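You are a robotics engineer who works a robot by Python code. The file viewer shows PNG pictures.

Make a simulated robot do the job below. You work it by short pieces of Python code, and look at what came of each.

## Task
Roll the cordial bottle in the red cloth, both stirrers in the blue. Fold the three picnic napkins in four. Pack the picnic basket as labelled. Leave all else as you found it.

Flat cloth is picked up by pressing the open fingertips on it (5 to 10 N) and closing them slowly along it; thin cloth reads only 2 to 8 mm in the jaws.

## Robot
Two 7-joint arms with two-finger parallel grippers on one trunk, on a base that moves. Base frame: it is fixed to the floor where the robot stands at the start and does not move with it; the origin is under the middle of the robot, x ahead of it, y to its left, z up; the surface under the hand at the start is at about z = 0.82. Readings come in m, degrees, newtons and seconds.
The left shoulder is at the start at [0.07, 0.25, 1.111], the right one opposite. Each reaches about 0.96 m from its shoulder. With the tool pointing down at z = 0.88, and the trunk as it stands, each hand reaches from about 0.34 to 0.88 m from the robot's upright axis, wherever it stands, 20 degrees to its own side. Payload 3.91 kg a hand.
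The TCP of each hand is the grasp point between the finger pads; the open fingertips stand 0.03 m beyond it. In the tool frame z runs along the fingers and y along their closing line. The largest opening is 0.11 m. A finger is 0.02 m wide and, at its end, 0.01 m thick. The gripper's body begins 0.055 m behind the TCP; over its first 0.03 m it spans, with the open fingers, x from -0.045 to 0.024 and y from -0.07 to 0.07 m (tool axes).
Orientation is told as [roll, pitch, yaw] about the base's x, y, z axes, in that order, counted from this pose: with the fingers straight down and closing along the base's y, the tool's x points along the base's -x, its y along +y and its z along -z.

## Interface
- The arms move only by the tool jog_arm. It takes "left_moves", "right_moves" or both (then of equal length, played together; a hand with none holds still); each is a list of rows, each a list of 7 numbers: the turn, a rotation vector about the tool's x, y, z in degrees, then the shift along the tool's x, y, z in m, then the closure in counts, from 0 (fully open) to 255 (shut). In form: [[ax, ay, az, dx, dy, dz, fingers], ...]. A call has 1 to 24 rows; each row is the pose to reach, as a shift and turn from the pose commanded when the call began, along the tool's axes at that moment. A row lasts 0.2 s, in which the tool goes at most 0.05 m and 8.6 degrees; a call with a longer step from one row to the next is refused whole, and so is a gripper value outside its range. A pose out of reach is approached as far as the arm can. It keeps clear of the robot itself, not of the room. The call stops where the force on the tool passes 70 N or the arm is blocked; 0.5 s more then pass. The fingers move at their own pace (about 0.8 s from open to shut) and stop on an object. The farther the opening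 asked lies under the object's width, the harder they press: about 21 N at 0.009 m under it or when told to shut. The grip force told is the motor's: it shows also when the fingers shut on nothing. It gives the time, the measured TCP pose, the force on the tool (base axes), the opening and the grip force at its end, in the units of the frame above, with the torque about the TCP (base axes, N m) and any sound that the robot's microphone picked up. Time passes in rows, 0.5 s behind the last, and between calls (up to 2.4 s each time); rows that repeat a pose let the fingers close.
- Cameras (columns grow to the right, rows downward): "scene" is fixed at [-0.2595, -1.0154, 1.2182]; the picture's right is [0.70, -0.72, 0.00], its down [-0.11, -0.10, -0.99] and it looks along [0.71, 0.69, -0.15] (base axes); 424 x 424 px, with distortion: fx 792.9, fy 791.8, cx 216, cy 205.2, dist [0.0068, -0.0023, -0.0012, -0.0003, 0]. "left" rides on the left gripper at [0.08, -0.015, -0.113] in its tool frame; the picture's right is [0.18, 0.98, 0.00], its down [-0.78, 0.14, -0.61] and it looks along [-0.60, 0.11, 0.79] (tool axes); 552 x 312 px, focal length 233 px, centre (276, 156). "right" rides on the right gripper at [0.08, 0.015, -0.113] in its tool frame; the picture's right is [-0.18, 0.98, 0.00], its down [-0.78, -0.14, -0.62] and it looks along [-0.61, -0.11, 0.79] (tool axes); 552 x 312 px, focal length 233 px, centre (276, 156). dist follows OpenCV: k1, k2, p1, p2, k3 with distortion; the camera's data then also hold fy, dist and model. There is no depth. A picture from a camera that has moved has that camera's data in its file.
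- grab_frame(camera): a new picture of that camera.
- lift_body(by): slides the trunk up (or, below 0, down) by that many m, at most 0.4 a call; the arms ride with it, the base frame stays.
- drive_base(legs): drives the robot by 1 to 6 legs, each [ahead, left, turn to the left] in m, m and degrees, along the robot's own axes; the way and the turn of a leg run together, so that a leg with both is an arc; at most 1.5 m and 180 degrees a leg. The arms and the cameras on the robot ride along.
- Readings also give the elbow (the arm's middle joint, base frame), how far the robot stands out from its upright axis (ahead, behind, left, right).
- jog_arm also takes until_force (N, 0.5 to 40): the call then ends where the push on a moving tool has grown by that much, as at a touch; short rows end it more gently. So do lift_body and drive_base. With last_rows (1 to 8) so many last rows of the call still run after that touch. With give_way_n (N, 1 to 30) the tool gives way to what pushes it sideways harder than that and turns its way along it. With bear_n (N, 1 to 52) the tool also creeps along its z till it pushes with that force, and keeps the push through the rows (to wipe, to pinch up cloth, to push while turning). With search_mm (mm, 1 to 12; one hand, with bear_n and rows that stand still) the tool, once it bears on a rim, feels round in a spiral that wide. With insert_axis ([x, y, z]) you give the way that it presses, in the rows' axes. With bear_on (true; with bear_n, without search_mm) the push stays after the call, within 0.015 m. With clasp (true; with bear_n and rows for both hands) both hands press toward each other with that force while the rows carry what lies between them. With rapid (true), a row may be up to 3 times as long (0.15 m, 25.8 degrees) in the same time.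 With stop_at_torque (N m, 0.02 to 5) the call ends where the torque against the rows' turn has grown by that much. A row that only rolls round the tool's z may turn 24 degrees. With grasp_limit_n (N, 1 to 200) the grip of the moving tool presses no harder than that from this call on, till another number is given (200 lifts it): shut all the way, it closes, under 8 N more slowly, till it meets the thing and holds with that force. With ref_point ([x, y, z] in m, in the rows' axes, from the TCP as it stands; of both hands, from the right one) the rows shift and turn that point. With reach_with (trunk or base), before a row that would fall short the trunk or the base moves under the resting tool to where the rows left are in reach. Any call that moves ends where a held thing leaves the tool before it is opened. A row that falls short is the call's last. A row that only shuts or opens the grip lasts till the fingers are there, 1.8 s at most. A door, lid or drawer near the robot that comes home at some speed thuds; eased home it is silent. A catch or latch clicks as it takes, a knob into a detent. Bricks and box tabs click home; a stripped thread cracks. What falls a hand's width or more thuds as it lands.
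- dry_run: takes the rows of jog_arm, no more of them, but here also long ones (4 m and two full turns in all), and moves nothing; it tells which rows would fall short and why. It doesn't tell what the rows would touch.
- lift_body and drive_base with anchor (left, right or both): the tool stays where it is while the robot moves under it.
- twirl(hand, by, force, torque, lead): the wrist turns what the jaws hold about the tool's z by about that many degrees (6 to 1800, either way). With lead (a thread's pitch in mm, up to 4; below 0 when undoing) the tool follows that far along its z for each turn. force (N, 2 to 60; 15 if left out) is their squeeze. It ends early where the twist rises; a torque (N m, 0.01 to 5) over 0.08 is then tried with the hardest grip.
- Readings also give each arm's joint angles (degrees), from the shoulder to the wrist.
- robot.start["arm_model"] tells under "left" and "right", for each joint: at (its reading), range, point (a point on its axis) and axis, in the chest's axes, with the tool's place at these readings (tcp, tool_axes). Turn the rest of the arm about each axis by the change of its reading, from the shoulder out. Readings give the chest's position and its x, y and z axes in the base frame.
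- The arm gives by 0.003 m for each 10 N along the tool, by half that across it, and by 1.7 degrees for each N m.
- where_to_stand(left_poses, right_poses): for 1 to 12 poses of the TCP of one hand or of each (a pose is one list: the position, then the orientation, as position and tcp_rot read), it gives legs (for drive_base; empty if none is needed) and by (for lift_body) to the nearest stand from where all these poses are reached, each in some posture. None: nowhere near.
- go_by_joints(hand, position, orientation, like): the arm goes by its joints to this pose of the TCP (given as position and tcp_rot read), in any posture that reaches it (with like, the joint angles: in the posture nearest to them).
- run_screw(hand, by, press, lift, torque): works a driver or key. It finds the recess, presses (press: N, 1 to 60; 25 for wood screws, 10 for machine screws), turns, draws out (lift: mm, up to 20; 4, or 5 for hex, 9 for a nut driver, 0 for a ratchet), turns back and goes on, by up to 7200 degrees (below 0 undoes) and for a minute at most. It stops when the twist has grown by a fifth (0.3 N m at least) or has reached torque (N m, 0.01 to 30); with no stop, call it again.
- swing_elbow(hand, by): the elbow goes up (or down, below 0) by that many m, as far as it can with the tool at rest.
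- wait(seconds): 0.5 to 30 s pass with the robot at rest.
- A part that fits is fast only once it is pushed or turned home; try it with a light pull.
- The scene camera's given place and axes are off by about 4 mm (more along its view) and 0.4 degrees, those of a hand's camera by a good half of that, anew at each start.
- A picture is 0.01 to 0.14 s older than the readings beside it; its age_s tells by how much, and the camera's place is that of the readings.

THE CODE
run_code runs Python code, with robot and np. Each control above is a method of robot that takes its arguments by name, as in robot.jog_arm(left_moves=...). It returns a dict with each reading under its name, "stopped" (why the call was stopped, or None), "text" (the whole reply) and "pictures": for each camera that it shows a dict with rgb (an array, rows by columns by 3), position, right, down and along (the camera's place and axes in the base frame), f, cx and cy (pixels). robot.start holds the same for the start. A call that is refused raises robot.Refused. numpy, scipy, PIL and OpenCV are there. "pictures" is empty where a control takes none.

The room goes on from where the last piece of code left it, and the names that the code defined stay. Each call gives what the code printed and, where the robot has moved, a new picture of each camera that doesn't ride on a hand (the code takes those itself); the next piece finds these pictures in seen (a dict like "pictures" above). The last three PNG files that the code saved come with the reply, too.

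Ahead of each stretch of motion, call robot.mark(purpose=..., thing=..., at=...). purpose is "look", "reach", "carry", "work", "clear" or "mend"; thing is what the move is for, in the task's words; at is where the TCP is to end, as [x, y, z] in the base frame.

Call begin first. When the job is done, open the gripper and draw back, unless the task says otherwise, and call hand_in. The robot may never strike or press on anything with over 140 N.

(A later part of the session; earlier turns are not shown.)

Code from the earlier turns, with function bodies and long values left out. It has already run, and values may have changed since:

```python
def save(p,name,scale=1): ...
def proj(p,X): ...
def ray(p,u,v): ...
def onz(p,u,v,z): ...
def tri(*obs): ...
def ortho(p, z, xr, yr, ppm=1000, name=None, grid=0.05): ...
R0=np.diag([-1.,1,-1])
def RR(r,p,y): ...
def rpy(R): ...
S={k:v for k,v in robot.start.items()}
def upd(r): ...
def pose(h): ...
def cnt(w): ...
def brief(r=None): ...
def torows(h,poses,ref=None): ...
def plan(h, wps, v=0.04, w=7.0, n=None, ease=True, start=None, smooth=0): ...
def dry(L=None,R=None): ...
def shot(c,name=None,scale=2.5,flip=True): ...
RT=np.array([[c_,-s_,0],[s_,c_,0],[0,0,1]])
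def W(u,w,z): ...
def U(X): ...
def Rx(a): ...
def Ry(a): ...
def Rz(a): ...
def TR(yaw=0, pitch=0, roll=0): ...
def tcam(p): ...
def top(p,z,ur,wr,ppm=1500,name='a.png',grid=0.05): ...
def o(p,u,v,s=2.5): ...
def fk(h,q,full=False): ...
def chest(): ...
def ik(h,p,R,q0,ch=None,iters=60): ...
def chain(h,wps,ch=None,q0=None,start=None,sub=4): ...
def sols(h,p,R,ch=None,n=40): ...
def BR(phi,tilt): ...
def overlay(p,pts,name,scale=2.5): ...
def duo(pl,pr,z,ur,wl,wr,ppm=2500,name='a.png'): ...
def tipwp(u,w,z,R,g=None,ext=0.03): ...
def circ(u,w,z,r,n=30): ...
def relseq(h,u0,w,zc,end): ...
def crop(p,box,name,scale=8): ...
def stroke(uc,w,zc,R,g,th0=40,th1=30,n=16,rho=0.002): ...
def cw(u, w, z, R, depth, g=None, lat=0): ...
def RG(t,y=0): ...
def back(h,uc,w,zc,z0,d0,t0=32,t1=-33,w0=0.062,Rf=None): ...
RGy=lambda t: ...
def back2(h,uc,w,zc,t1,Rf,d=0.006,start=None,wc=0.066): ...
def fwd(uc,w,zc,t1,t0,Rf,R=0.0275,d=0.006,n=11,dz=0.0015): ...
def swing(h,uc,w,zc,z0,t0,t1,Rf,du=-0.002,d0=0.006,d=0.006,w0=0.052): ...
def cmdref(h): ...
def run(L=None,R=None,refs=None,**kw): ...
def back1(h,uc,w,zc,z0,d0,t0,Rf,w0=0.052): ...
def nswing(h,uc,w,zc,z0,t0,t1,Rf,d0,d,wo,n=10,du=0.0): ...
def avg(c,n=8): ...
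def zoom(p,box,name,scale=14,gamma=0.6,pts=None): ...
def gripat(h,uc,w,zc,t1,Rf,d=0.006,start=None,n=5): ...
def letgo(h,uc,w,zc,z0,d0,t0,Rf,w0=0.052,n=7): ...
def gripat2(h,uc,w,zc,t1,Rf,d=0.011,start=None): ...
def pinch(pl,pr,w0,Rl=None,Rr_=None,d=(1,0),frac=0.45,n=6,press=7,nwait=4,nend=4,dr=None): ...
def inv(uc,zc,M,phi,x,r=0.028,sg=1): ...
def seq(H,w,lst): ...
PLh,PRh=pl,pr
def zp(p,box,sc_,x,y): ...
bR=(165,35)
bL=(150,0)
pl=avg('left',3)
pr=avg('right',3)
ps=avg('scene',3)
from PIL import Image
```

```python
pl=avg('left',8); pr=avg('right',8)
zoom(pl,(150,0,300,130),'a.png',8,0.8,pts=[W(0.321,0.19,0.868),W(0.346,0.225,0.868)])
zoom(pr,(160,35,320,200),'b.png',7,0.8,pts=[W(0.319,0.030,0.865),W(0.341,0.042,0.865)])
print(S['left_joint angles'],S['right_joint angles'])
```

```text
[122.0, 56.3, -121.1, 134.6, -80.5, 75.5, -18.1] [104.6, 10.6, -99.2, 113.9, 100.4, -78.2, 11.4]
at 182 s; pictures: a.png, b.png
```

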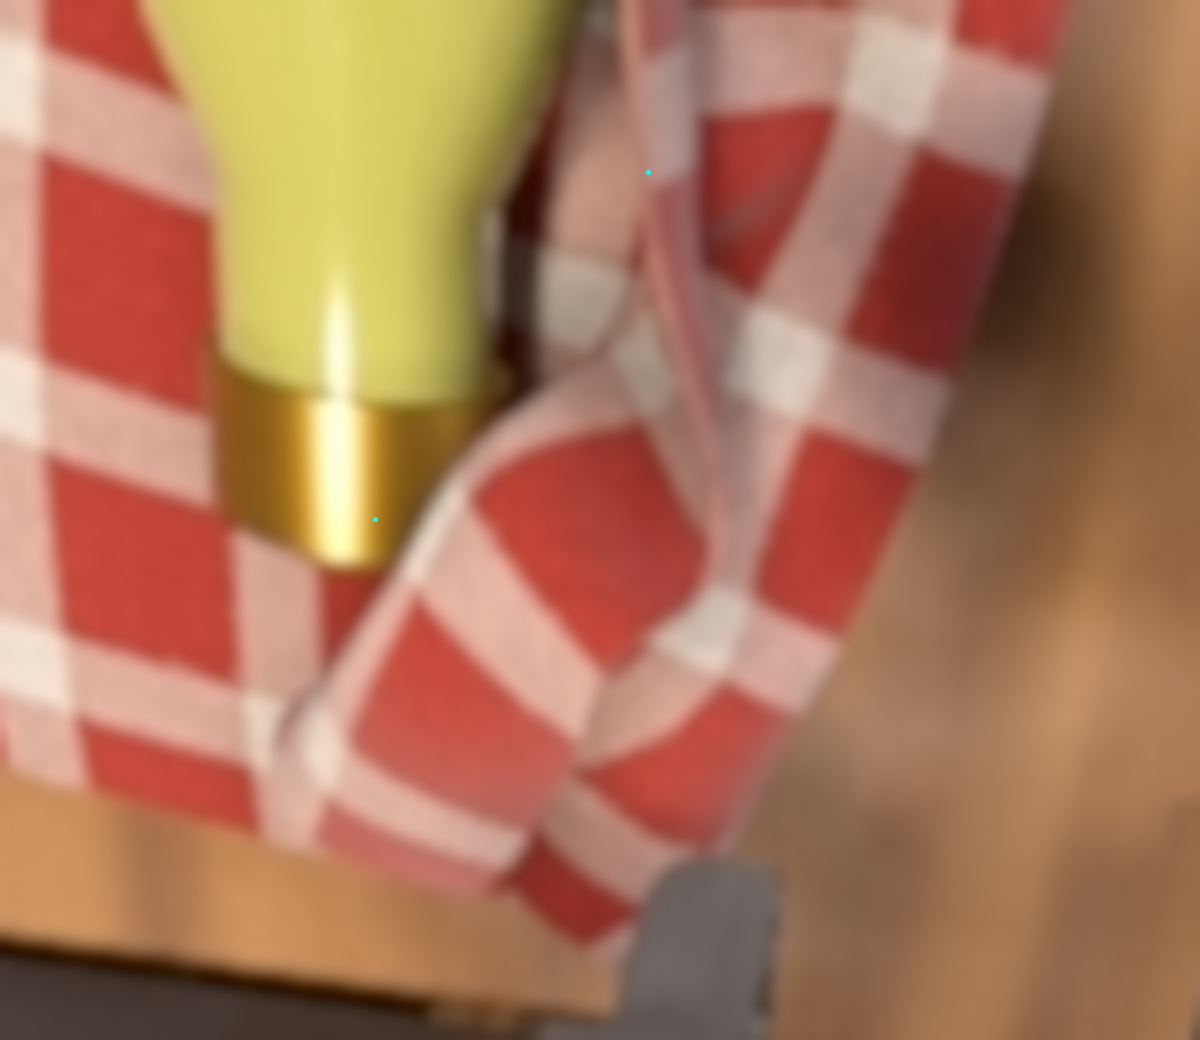

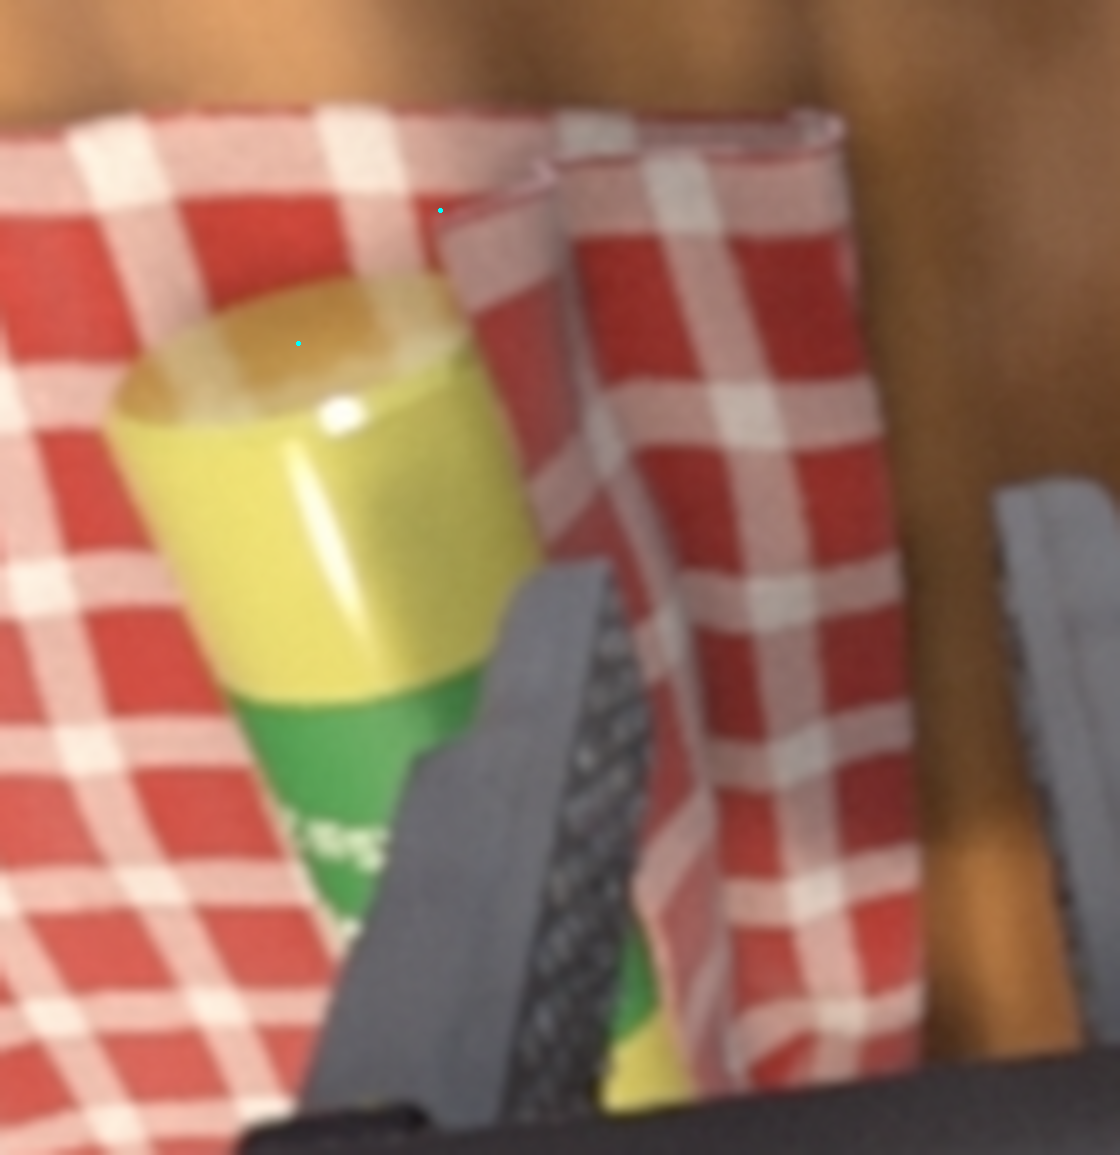

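```python
pl0,pr0=pl,pr
RL=TR(90,0,-7); RRt=TR(90,0,7)
gl=tipwp(0.312,0.191,0.893,RL,cnt(0.026)); gr=tipwp(0.314,0.027,0.893,RRt,cnt(0.034))
robot.mark(purpose='mend',thing='red cloth near edge',at=list(gl[0]))
L=plan('left',[gl],n=5); R=plan('right',[gr],n=5)
r=run(L,R)
pl=avg('left',6); pr=avg('right',6)
zoom(pl,(150,0,350,170),'a.png',6,0.8,pts=[W(0.321,0.19,0.868),W(0.346,0.225,0.868)])
zoom(pr,(150,30,350,200),'b.png',6,0.8,pts=[W(0.319,0.030,0.865),W(0.341,0.042,0.865)])
```

```text
t 183.1 stopped: None
  left [0.2625, 0.2591, 0.9226] [0.1, 7.2, 102.8] F [-0.3, -0.4, 0.0] T [0.06, -0.05, -0.01] open 0.0254 ff 0.0 j [115.7, 50.9, -119.6, 128.8, -80.7, 66.2, -18.1] elb [0.058, 0.577, 1.2179]
  right [0.3008, 0.0924, 0.9226] [0.3, -6.6, 102.7] F [0.4, -0.4, 0.0] T [0.06, 0.05, 0.0] open 0.0356 ff 0.1 j [100.4, 19.5, -100.4, 115.5, 95.6, -73.0, 4.8] elb [0.3932, -0.2839, 1.1781]
at 183 s; pictures: scene, a.png, b.png
```

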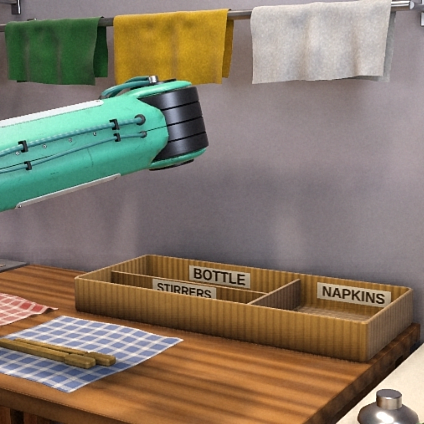

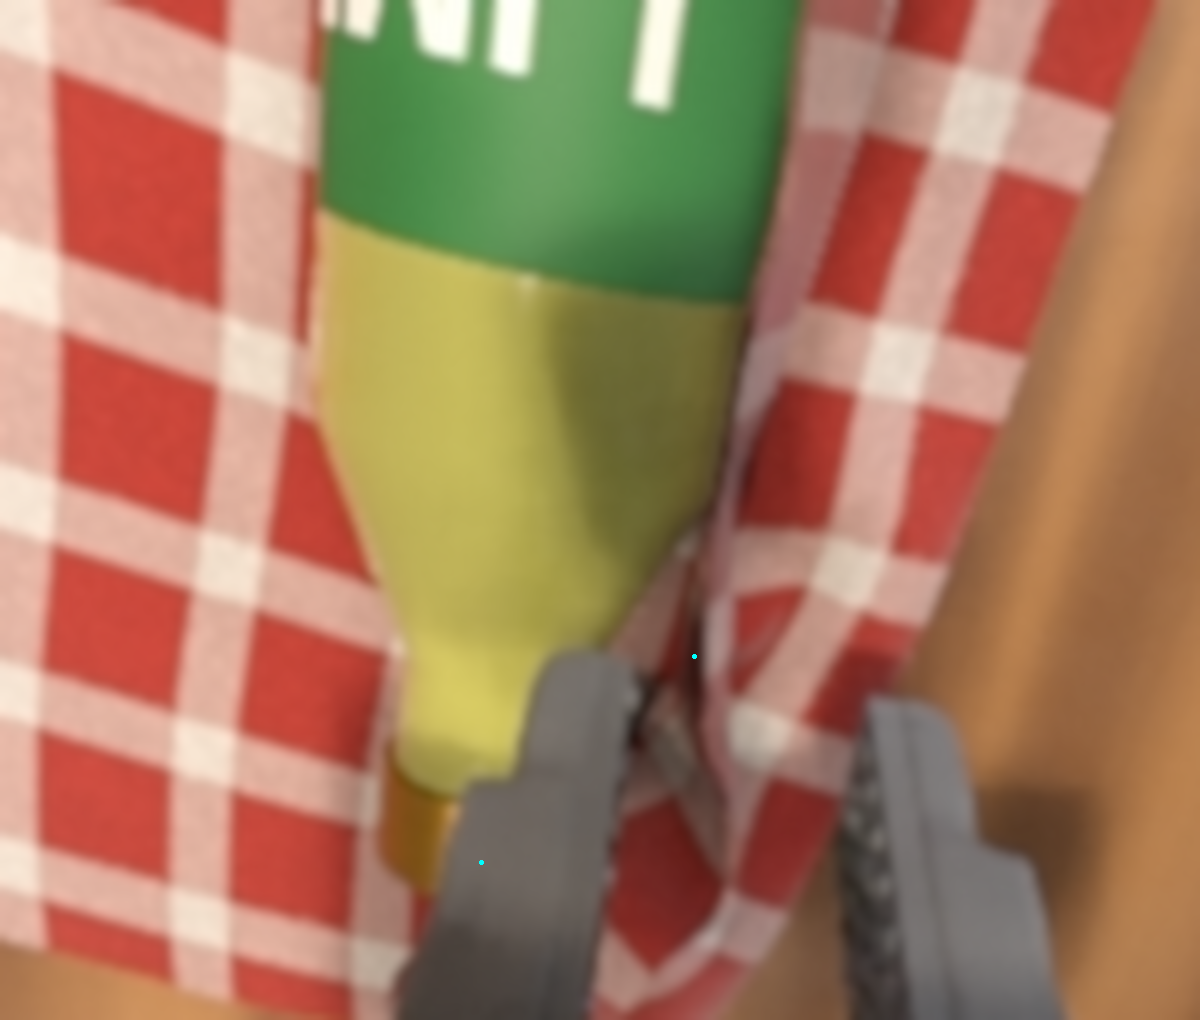

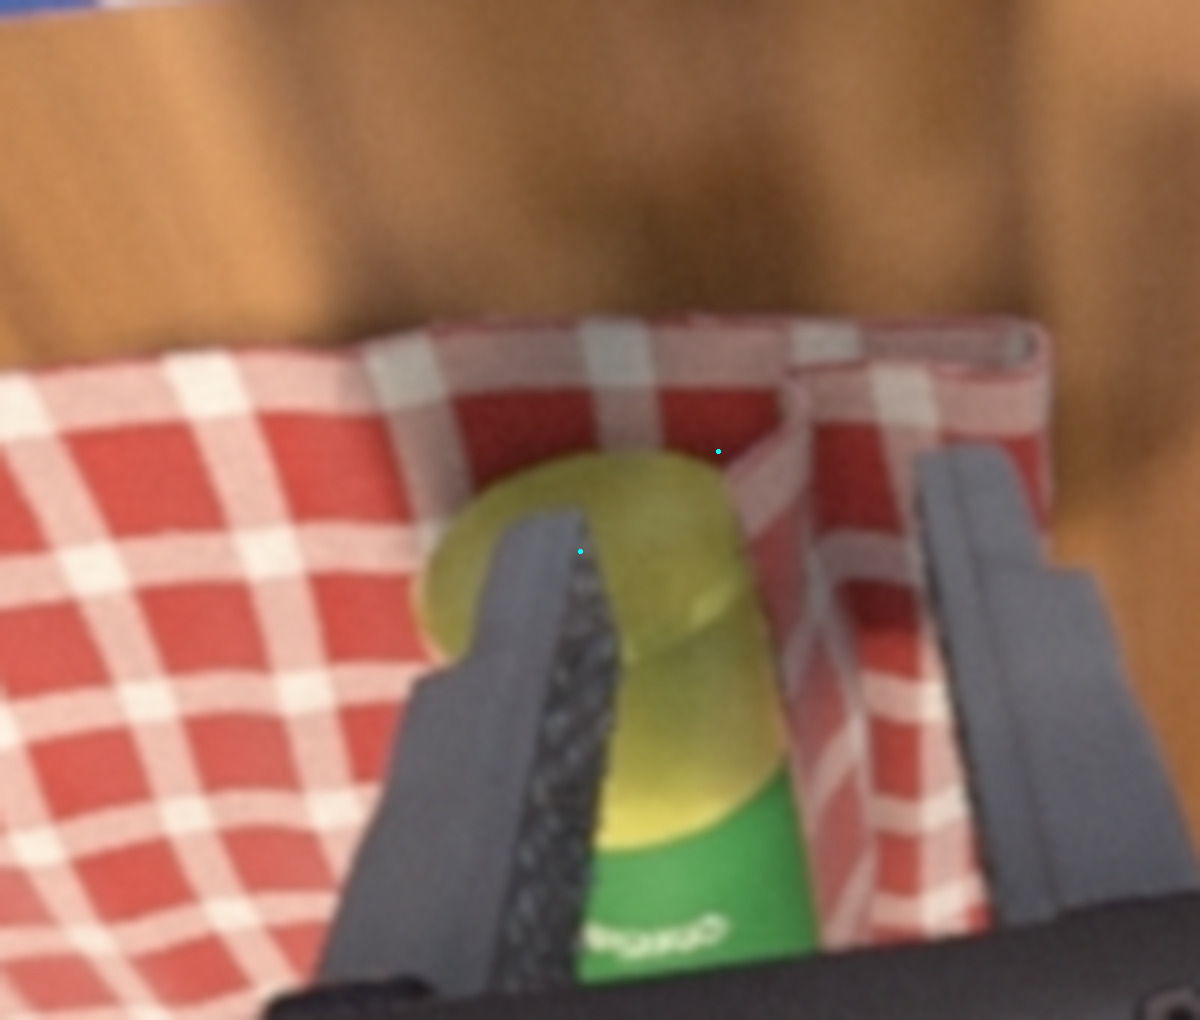

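```python
b0=(160,35,320,200); b1=(150,30,350,200)
for a,b in [((440,232),(727,472)),((548,172),(792,378)),((838,125),(1045,335))]:
    X,e=tri(zp(pr0,b0,7,*a),zp(pr,b1,6,*b)); print(U(X),np.round(e,4))
# bottle base circle overlay
pts=list(circ(0.341,0.042,0.865,0.0245))+list(circ(0.341,0.036,0.865,0.0245))
zoom(pr,(200,70,320,170),'b.png',10,0.6,pts=pts)
c0=(150,0,300,130); c1=(150,0,350,170)
for a,b in [((735,600),(728,885)),((645,185),(712,590)),((790,360),(770,735)),((895,75),(848,570))]:
    X,e=tri(zp(pl0,c0,8,*a),zp(pl,c1,6,*b)); print('L',U(X),np.round(e,4))
zoom(pl,(220,60,320,170),'a.png',10,0.6)
```

```text
[0.3184 0.0311 0.869 ] [0.0004 0.0004]
[0.3092 0.0327 0.8452] [0.0006 0.0006]
[0.2728 0.0346 0.8422] [0.0004 0.0004]
L [0.3106 0.2302 0.856 ] [0.0011 0.0011]
L [0.3217 0.1908 0.8477] [0.0044 0.0044]
L [0.3078 0.207  0.8498] [0.0007 0.0007]
L [0.3009 0.1809 0.8478] [0.0002 0.0002]
at 183 s; pictures: b.png, a.png
```

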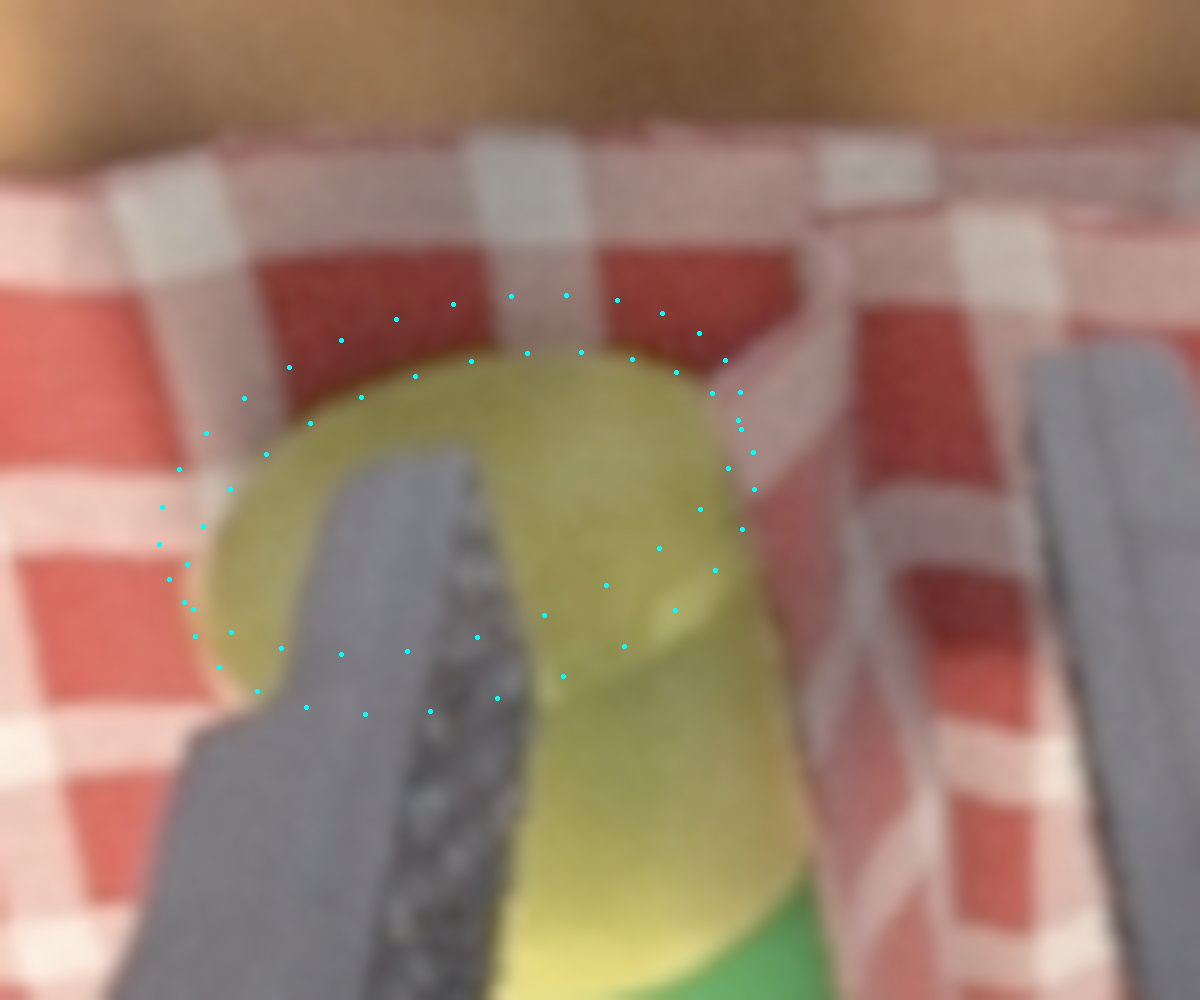

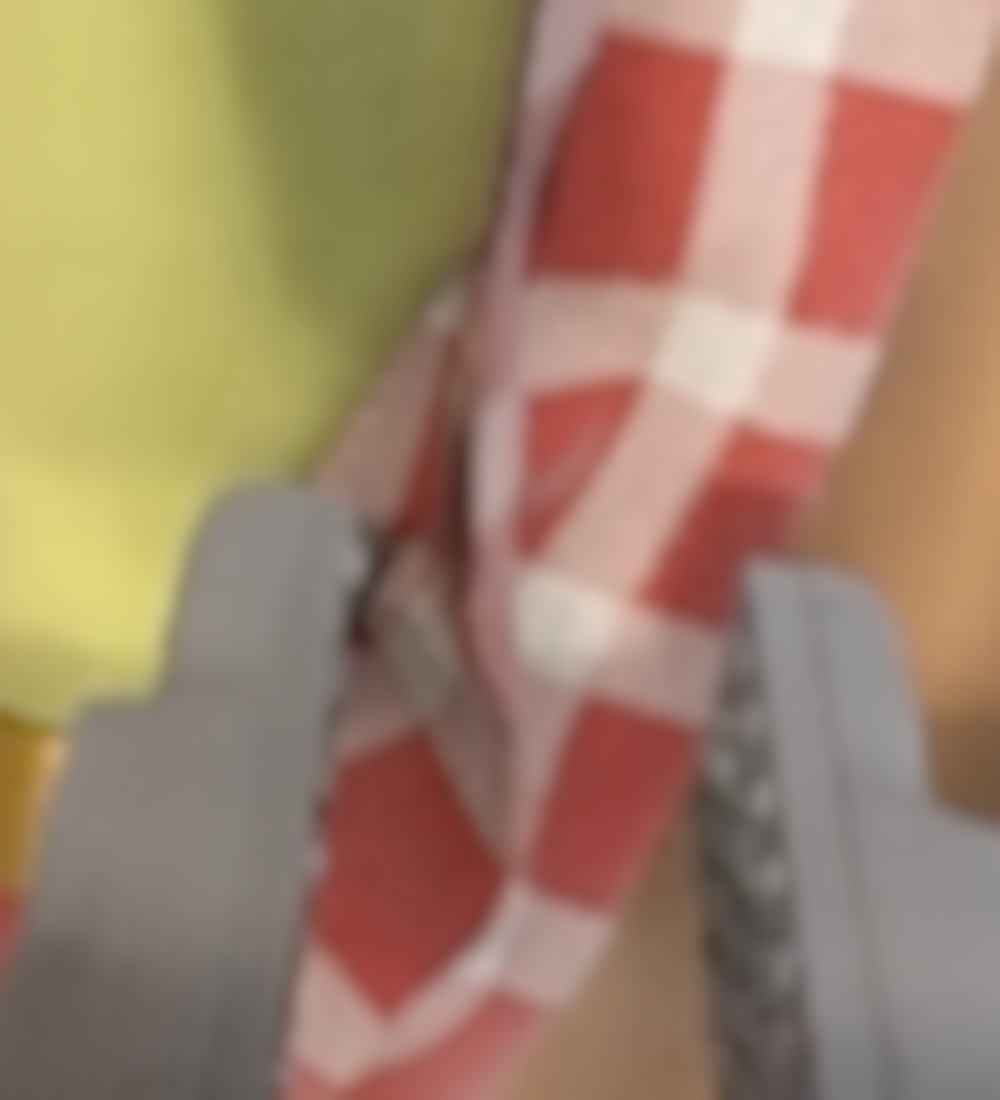

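```python
gl=tipwp(0.3105,0.192,0.853,RL,cnt(0.0254)); gr=tipwp(0.314,0.028,0.850,RRt,cnt(0.0356))
gr2=tipwp(0.314,0.038,0.850,RRt,cnt(0.0356)); gr3=tipwp(0.313,0.0365,0.850,RRt,cnt(0.0356))
robot.mark(purpose='mend',thing='red cloth near edge',at=list(gl[0]))
L=plan('left',[gl],n=4); R=plan('right',[gr],n=4)
L+= [gl,gl]; R+=[gr2,gr2]
r=run(L,R)
pl=avg('left',4); pr=avg('right',4)
zoom(pl,(180,40,370,200),'a.png',6,0.7)
zoom(pr,(170,40,360,200),'b.png',6,0.7)
```

```text
t 184.8 stopped: None
  left [0.2596, 0.2593, 0.883] [0.2, 7.0, 102.8] F [-0.4, 0.2, 0.1] T [0.02, -0.04, 0.01] open 0.0254 ff 0.1 j [111.3, 50.2, -121.7, 128.9, -86.5, 63.4, -16.3] elb [0.0691, 0.5771, 1.2001]
  right [0.2993, 0.1017, 0.8796] [0.2, -7.2, 102.7] F [0.6, -1.2, -0.2] T [0.06, 0.08, -0.02] open 0.0356 ff 0.0 j [97.1, 17.7, -103.8, 114.3, 90.7, -69.5, 6.1] elb [0.3972, -0.271, 1.1551]
at 185 s; pictures: scene, a.png, b.png
```

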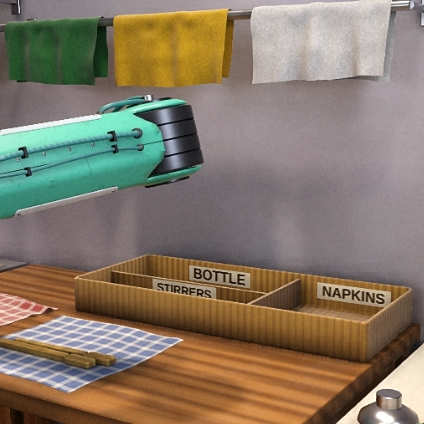

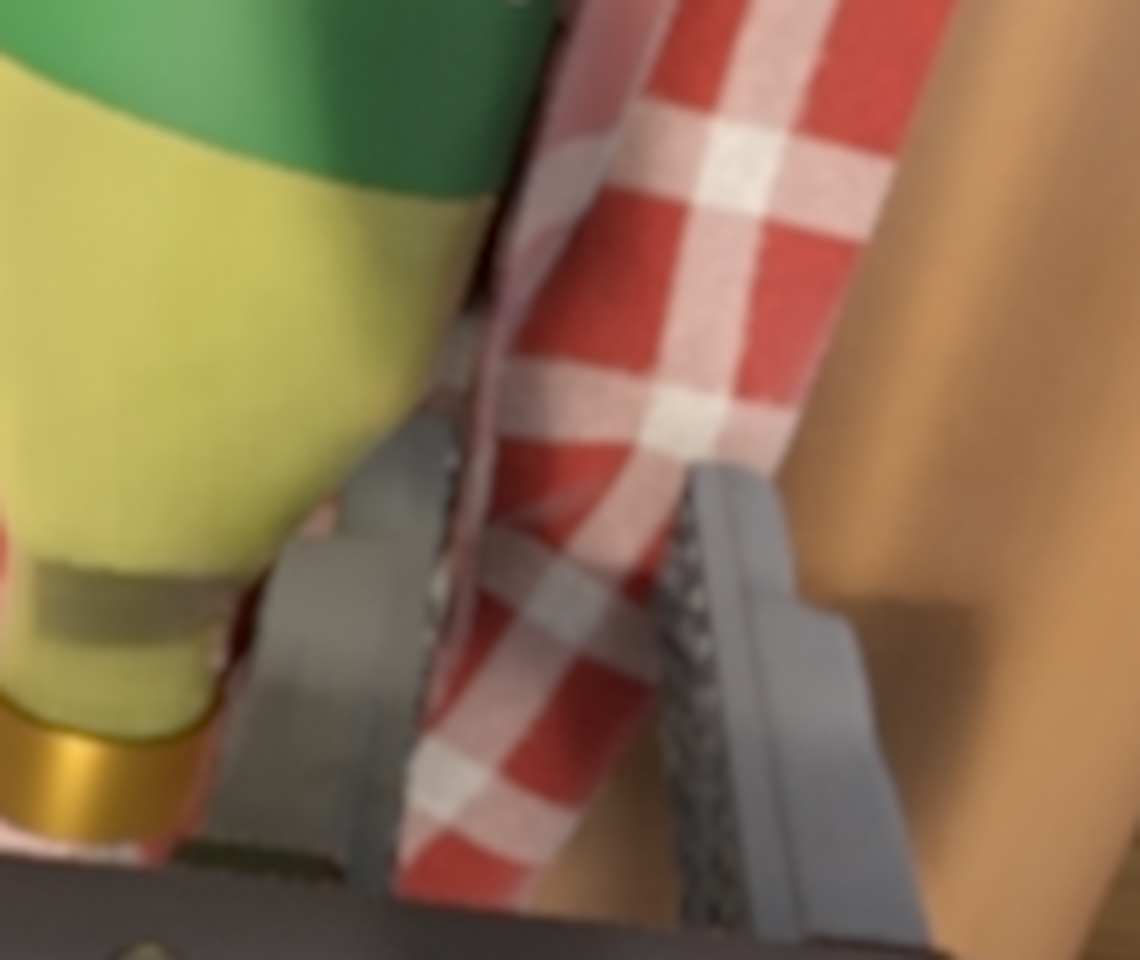

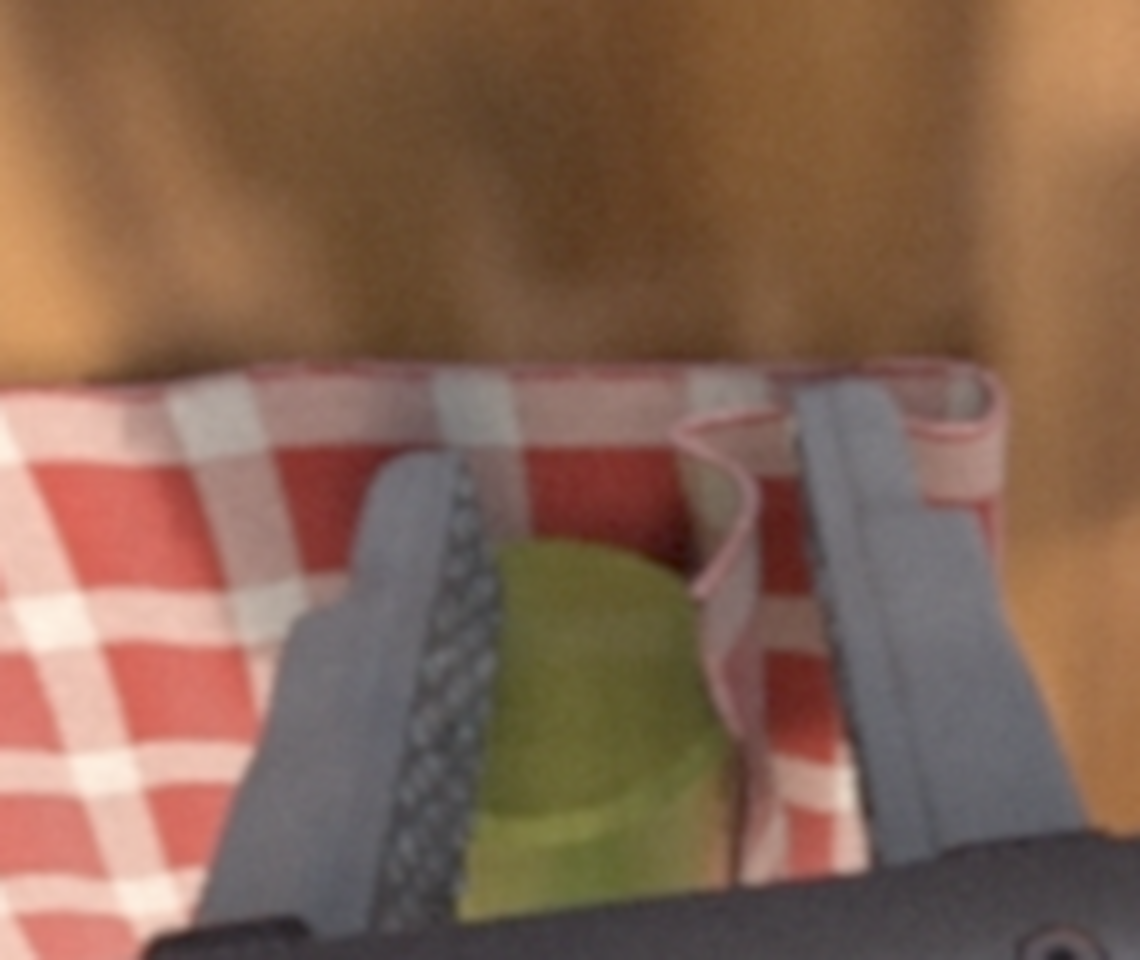

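```python
gl=tipwp(0.3115,0.192,0.853,RL,255); gr=tipwp(0.3115,0.037,0.853,RRt,255)
robot.mark(purpose='mend',thing='red cloth near edge',at=list(gl[0]))
L=[(gl[0],RL,cnt(0.015)),gl,gl,gl]; R=[(gr[0],RRt,cnt(0.02)),gr,gr,gr]
gl2=tipwp(0.300,0.194,0.93,RL,255); gr2=tipwp(0.298,0.034,0.94,RRt,255)
L+=plan('left',[tipwp(0.306,0.193,0.87,RL,255),gl2],n=5,start=gl); R+=plan('right',[tipwp(0.304,0.035,0.87,RRt,255),gr2],n=5,start=gr)
r=run(L,R)
pl=avg('left',4); pr=avg('right',4)
Image.fromarray(np.vstack([pl['rgb'],pr['rgb']]).astype(np.uint8)).resize((1104,1248),Image.LANCZOS).save('a.png')
```

```text
t 187.1 stopped: None
  left [0.2493, 0.2586, 0.9597] [-0.2, 6.8, 102.7] F [-0.5, -0.3, -0.2] T [0.03, -0.08, -0.01] open 0.002 ff 20.9 j [119.5, 52.5, -116.8, 130.8, -76.5, 70.2, -17.8] elb [0.042, 0.5809, 1.2309]
  right [0.2837, 0.0956, 0.9699] [-0.3, -7.1, 102.7] F [0.5, -0.3, -0.1] T [0.09, 0.08, 0.0] open 0.002 ff 20.7 j [104.6, 19.1, -96.7, 117.2, 100.1, -75.2, 7.0] elb [0.387, -0.282, 1.2068]
at 187 s; pictures: scene, a.png
```

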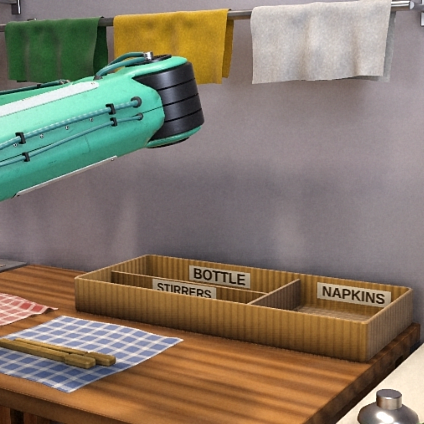

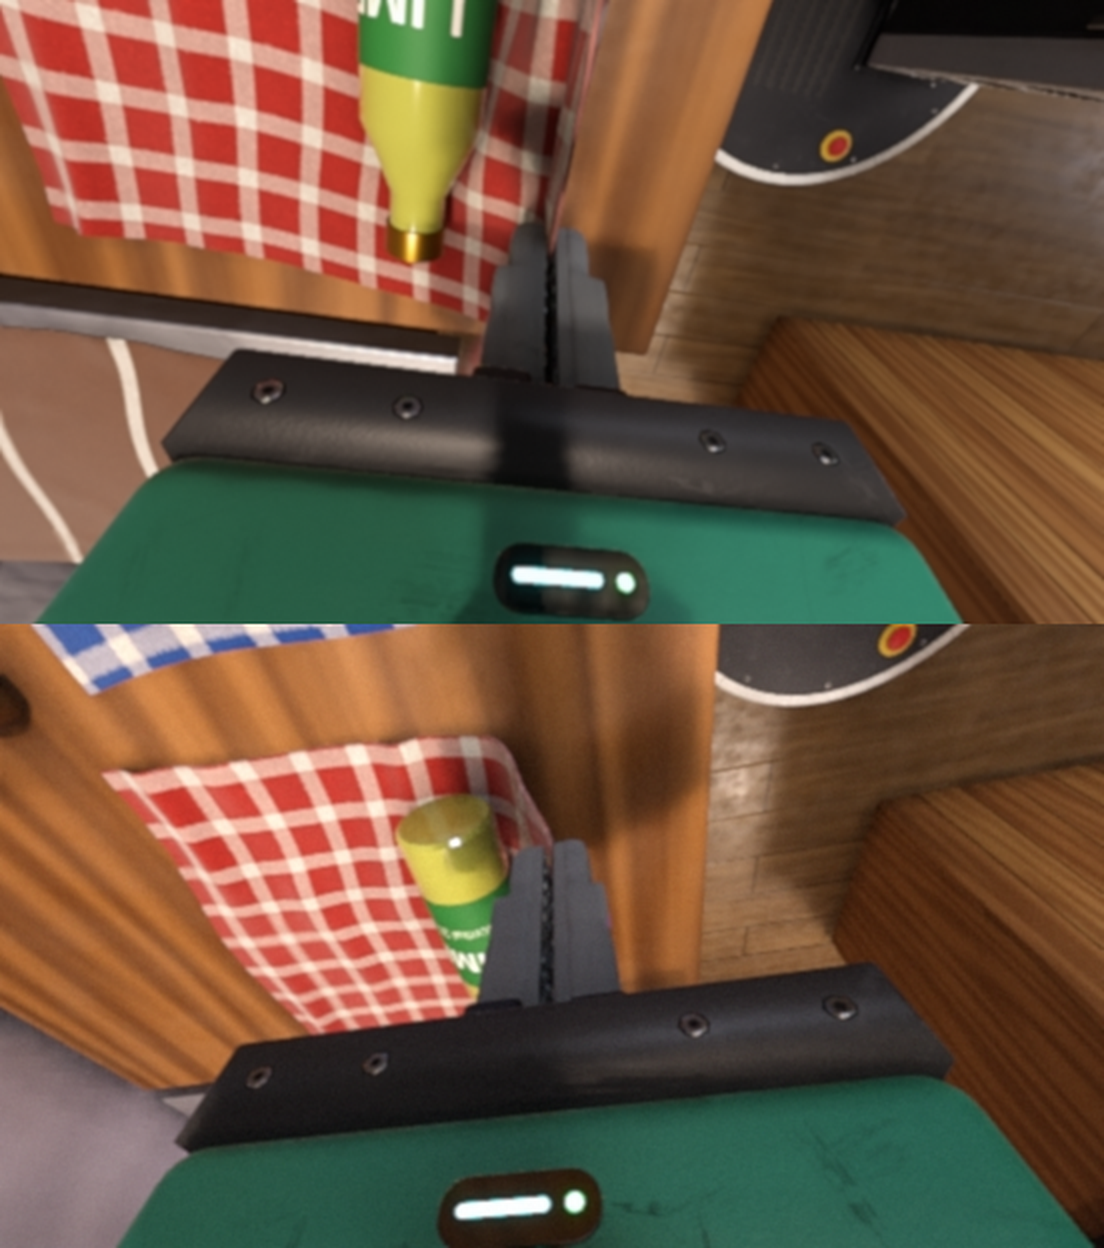

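```python
pl=avg('left',8); pr=avg('right',8)
top(pl,0.868,(0.26,0.40),(0.10,0.26),5000,'a.png',0.02)
pts=list(circ(0.341,0.047,0.865,0.0245))
zoom(pr,(170,40,310,170),'b.png',8,0.7,pts=pts)
duo(pl,pr,0.841,(0.26,0.58),(0.10,0.30),(-0.01,0.19),2500,'c.png')
```

```text
at 187 s; pictures: a.png, b.png, c.png
```

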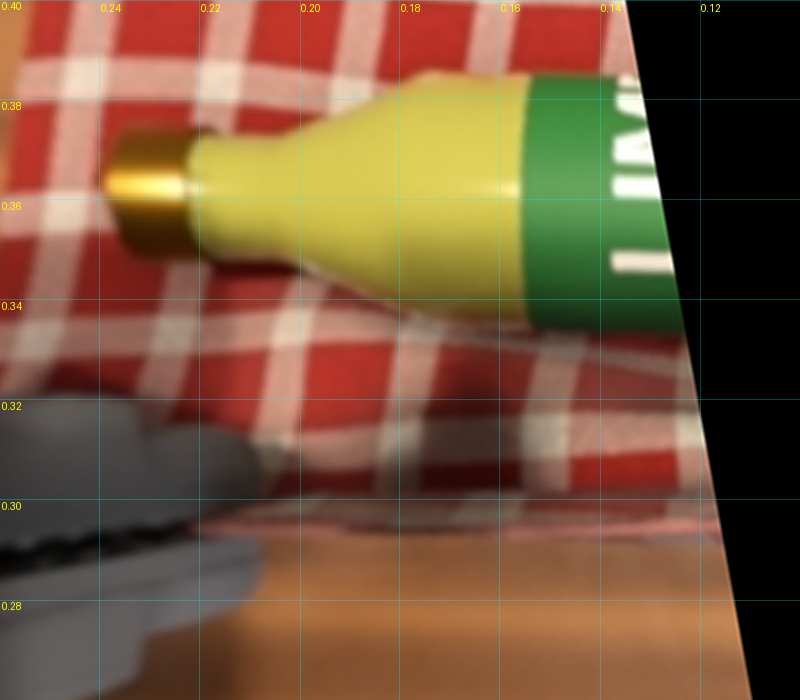

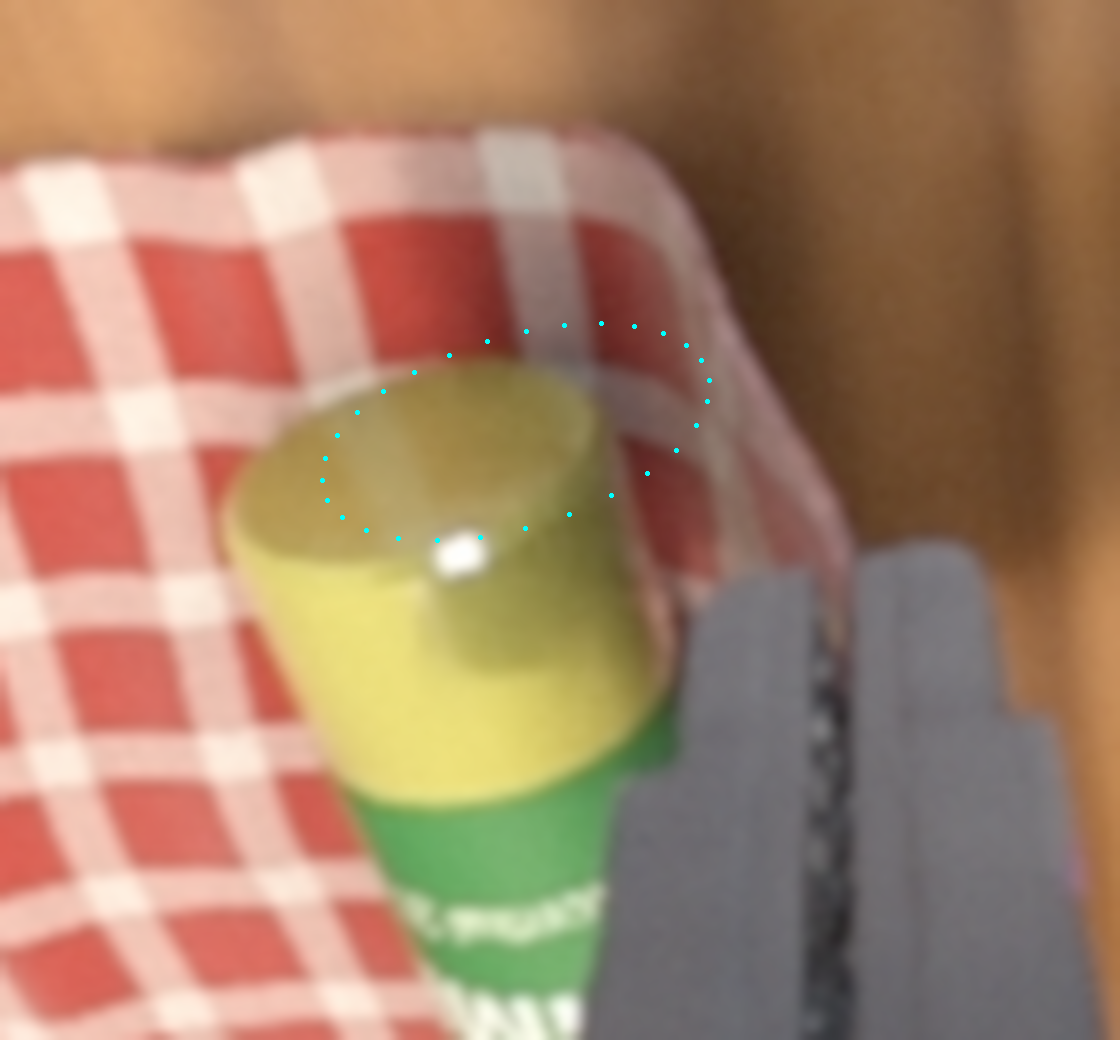

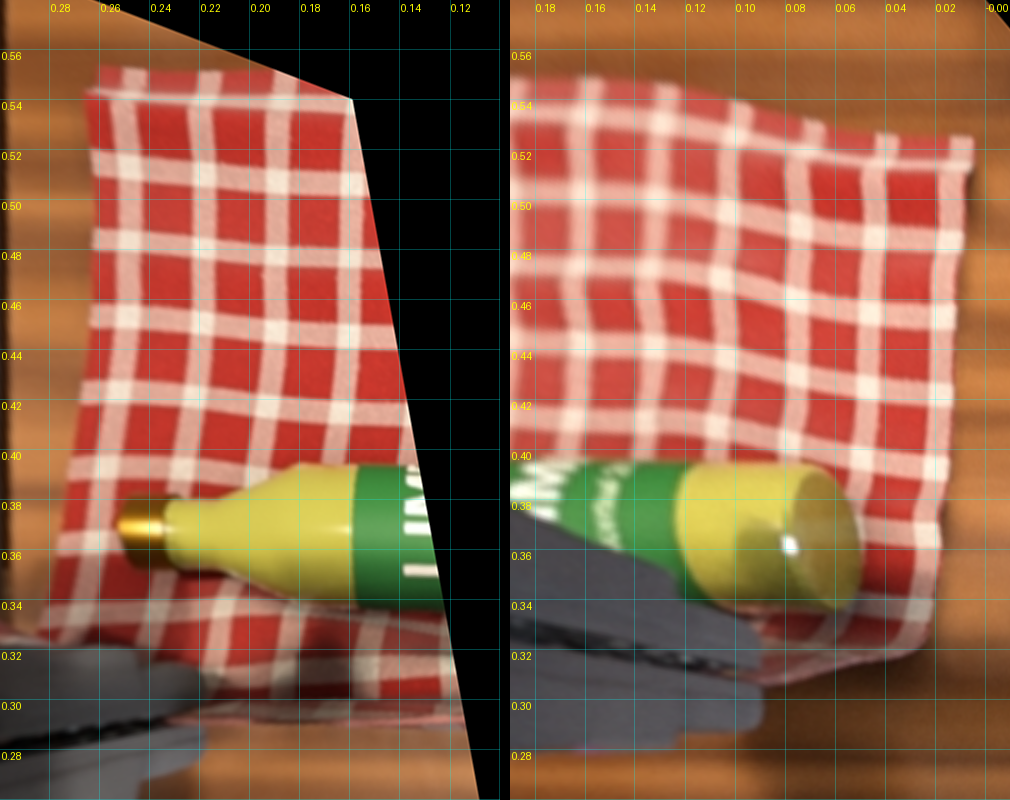

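```python
def RH(pitch,roll=0,yaw=0): return RT@Rz(yaw)@Ry(pitch)@Rx(roll)@Rz(90)@R0
def flap(uc,zc,M,w,roll,lst,sg=-1,r=0.026):
    out=[]
    for phi,x,t in lst:
        u,z=inv(uc,zc,M,phi,x,r,sg); out.append(tipwp(u,w,z,RH(t,roll),255)); 
        print(phi,round(u,4),round(z,4))
    return out
wl=flap(0.360,0.868,0.129,0.191,-7,[(90,0,4),(115,0,11),(140,0.001,18),(165,0.003,25),(190,0.005,31),(215,0.007,36),(236,0.009,38)])
wr=flap(0.355,0.865,0.145,0.031,7,[(90,0,4),(115,0,11),(140,0.001,18),(165,0.002,25),(190,0.002,31),(212,0.003,36),(228,0.003,38)])
L=plan('left',wl,n=11); R=plan('right',wr,n=11)
dry(L,R)
```

```text
90 0.334 0.9562
115 0.3689 0.9486
140 0.3952 0.9306
165 0.4114 0.9079
190 0.4166 0.8853
215 0.4134 0.8673
236 0.4078 0.8569
90 0.329 0.9692
115 0.3707 0.9601
140 0.4025 0.9379
165 0.4199 0.9088
190 0.4214 0.8801
212 0.4157 0.8596
228 0.4071 0.8493
every row is in reach
at 187 s; pictures: scene
```

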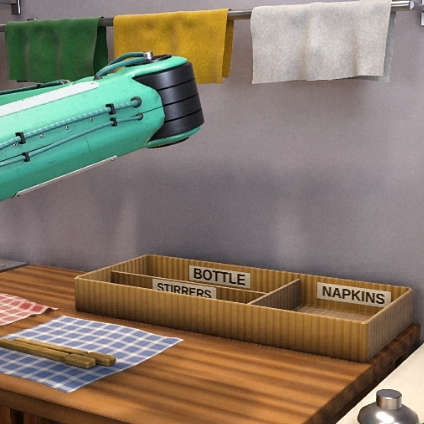

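```python
wr[-1]=flap(0.355,0.865,0.145,0.031,7,[(225,0.003,38)])[0]
L=plan('left',wl,n=11); R=plan('right',wr,n=11)
robot.mark(purpose='work',thing='red cloth round the cordial bottle',at=list(wl[-1][0]))
r=run(L,R)
def both(name='a.png',n=4):
    global pl,pr
    pl=avg('left',n); pr=avg('right',n)
    Image.fromarray(np.vstack([pl['rgb'],pr['rgb']]).astype(np.uint8)).resize((1104,1248),Image.LANCZOS).save(name)
both()
```

```text
225 0.4088 0.8509
t 190.0 stopped: None
  left [0.3732, 0.2827, 0.8803] [38.1, 5.5, 107.0] F [0.1, -0.1, 0.2] T [0.06, -0.1, -0.01] open 0.002 ff 20.9 j [99.7, 32.9, -117.3, 83.4, -47.3, 91.9, -46.7] elb [0.1759, 0.5049, 1.1601]
  right [0.4112, 0.1196, 0.8739] [38.3, -5.4, 98.2] F [0.7, -0.2, -0.1] T [0.05, 0.05, -0.02] open 0.002 ff 20.6 j [85.5, 11.0, -96.0, 70.4, 124.3, -95.1, -28.4] elb [0.3968, -0.223, 1.077]
at 190 s; pictures: scene, a.png
```

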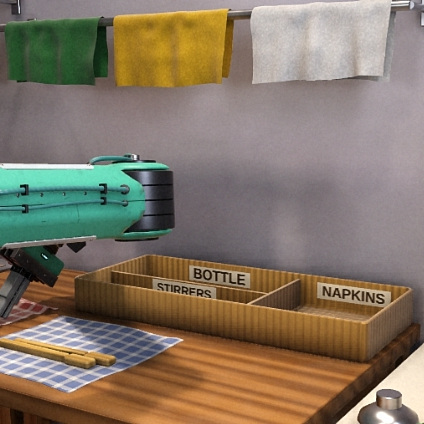

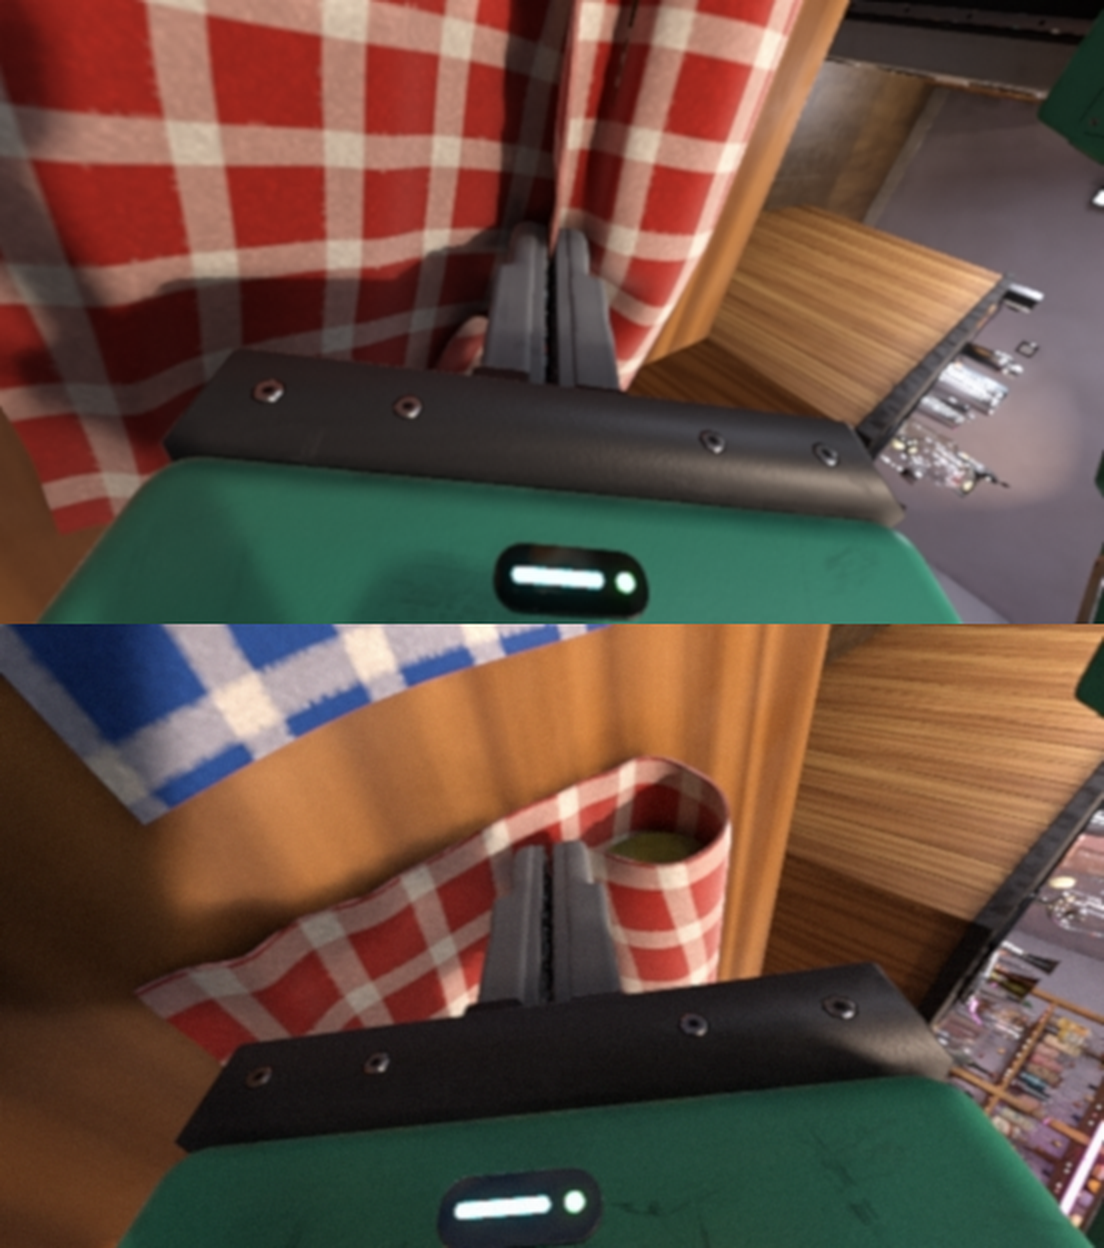

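```python
pts=list(circ(0.362,0.054,0.865,0.0245))+list(circ(0.362,0.028,0.865,0.027))
zoom(pr,(230,50,390,170),'b.png',7,0.7,pts=pts)
top(pl,0.868,(0.30,0.46),(0.10,0.28),4000,'a.png',0.02)
```

```text
at 190 s; pictures: b.png, a.png
```

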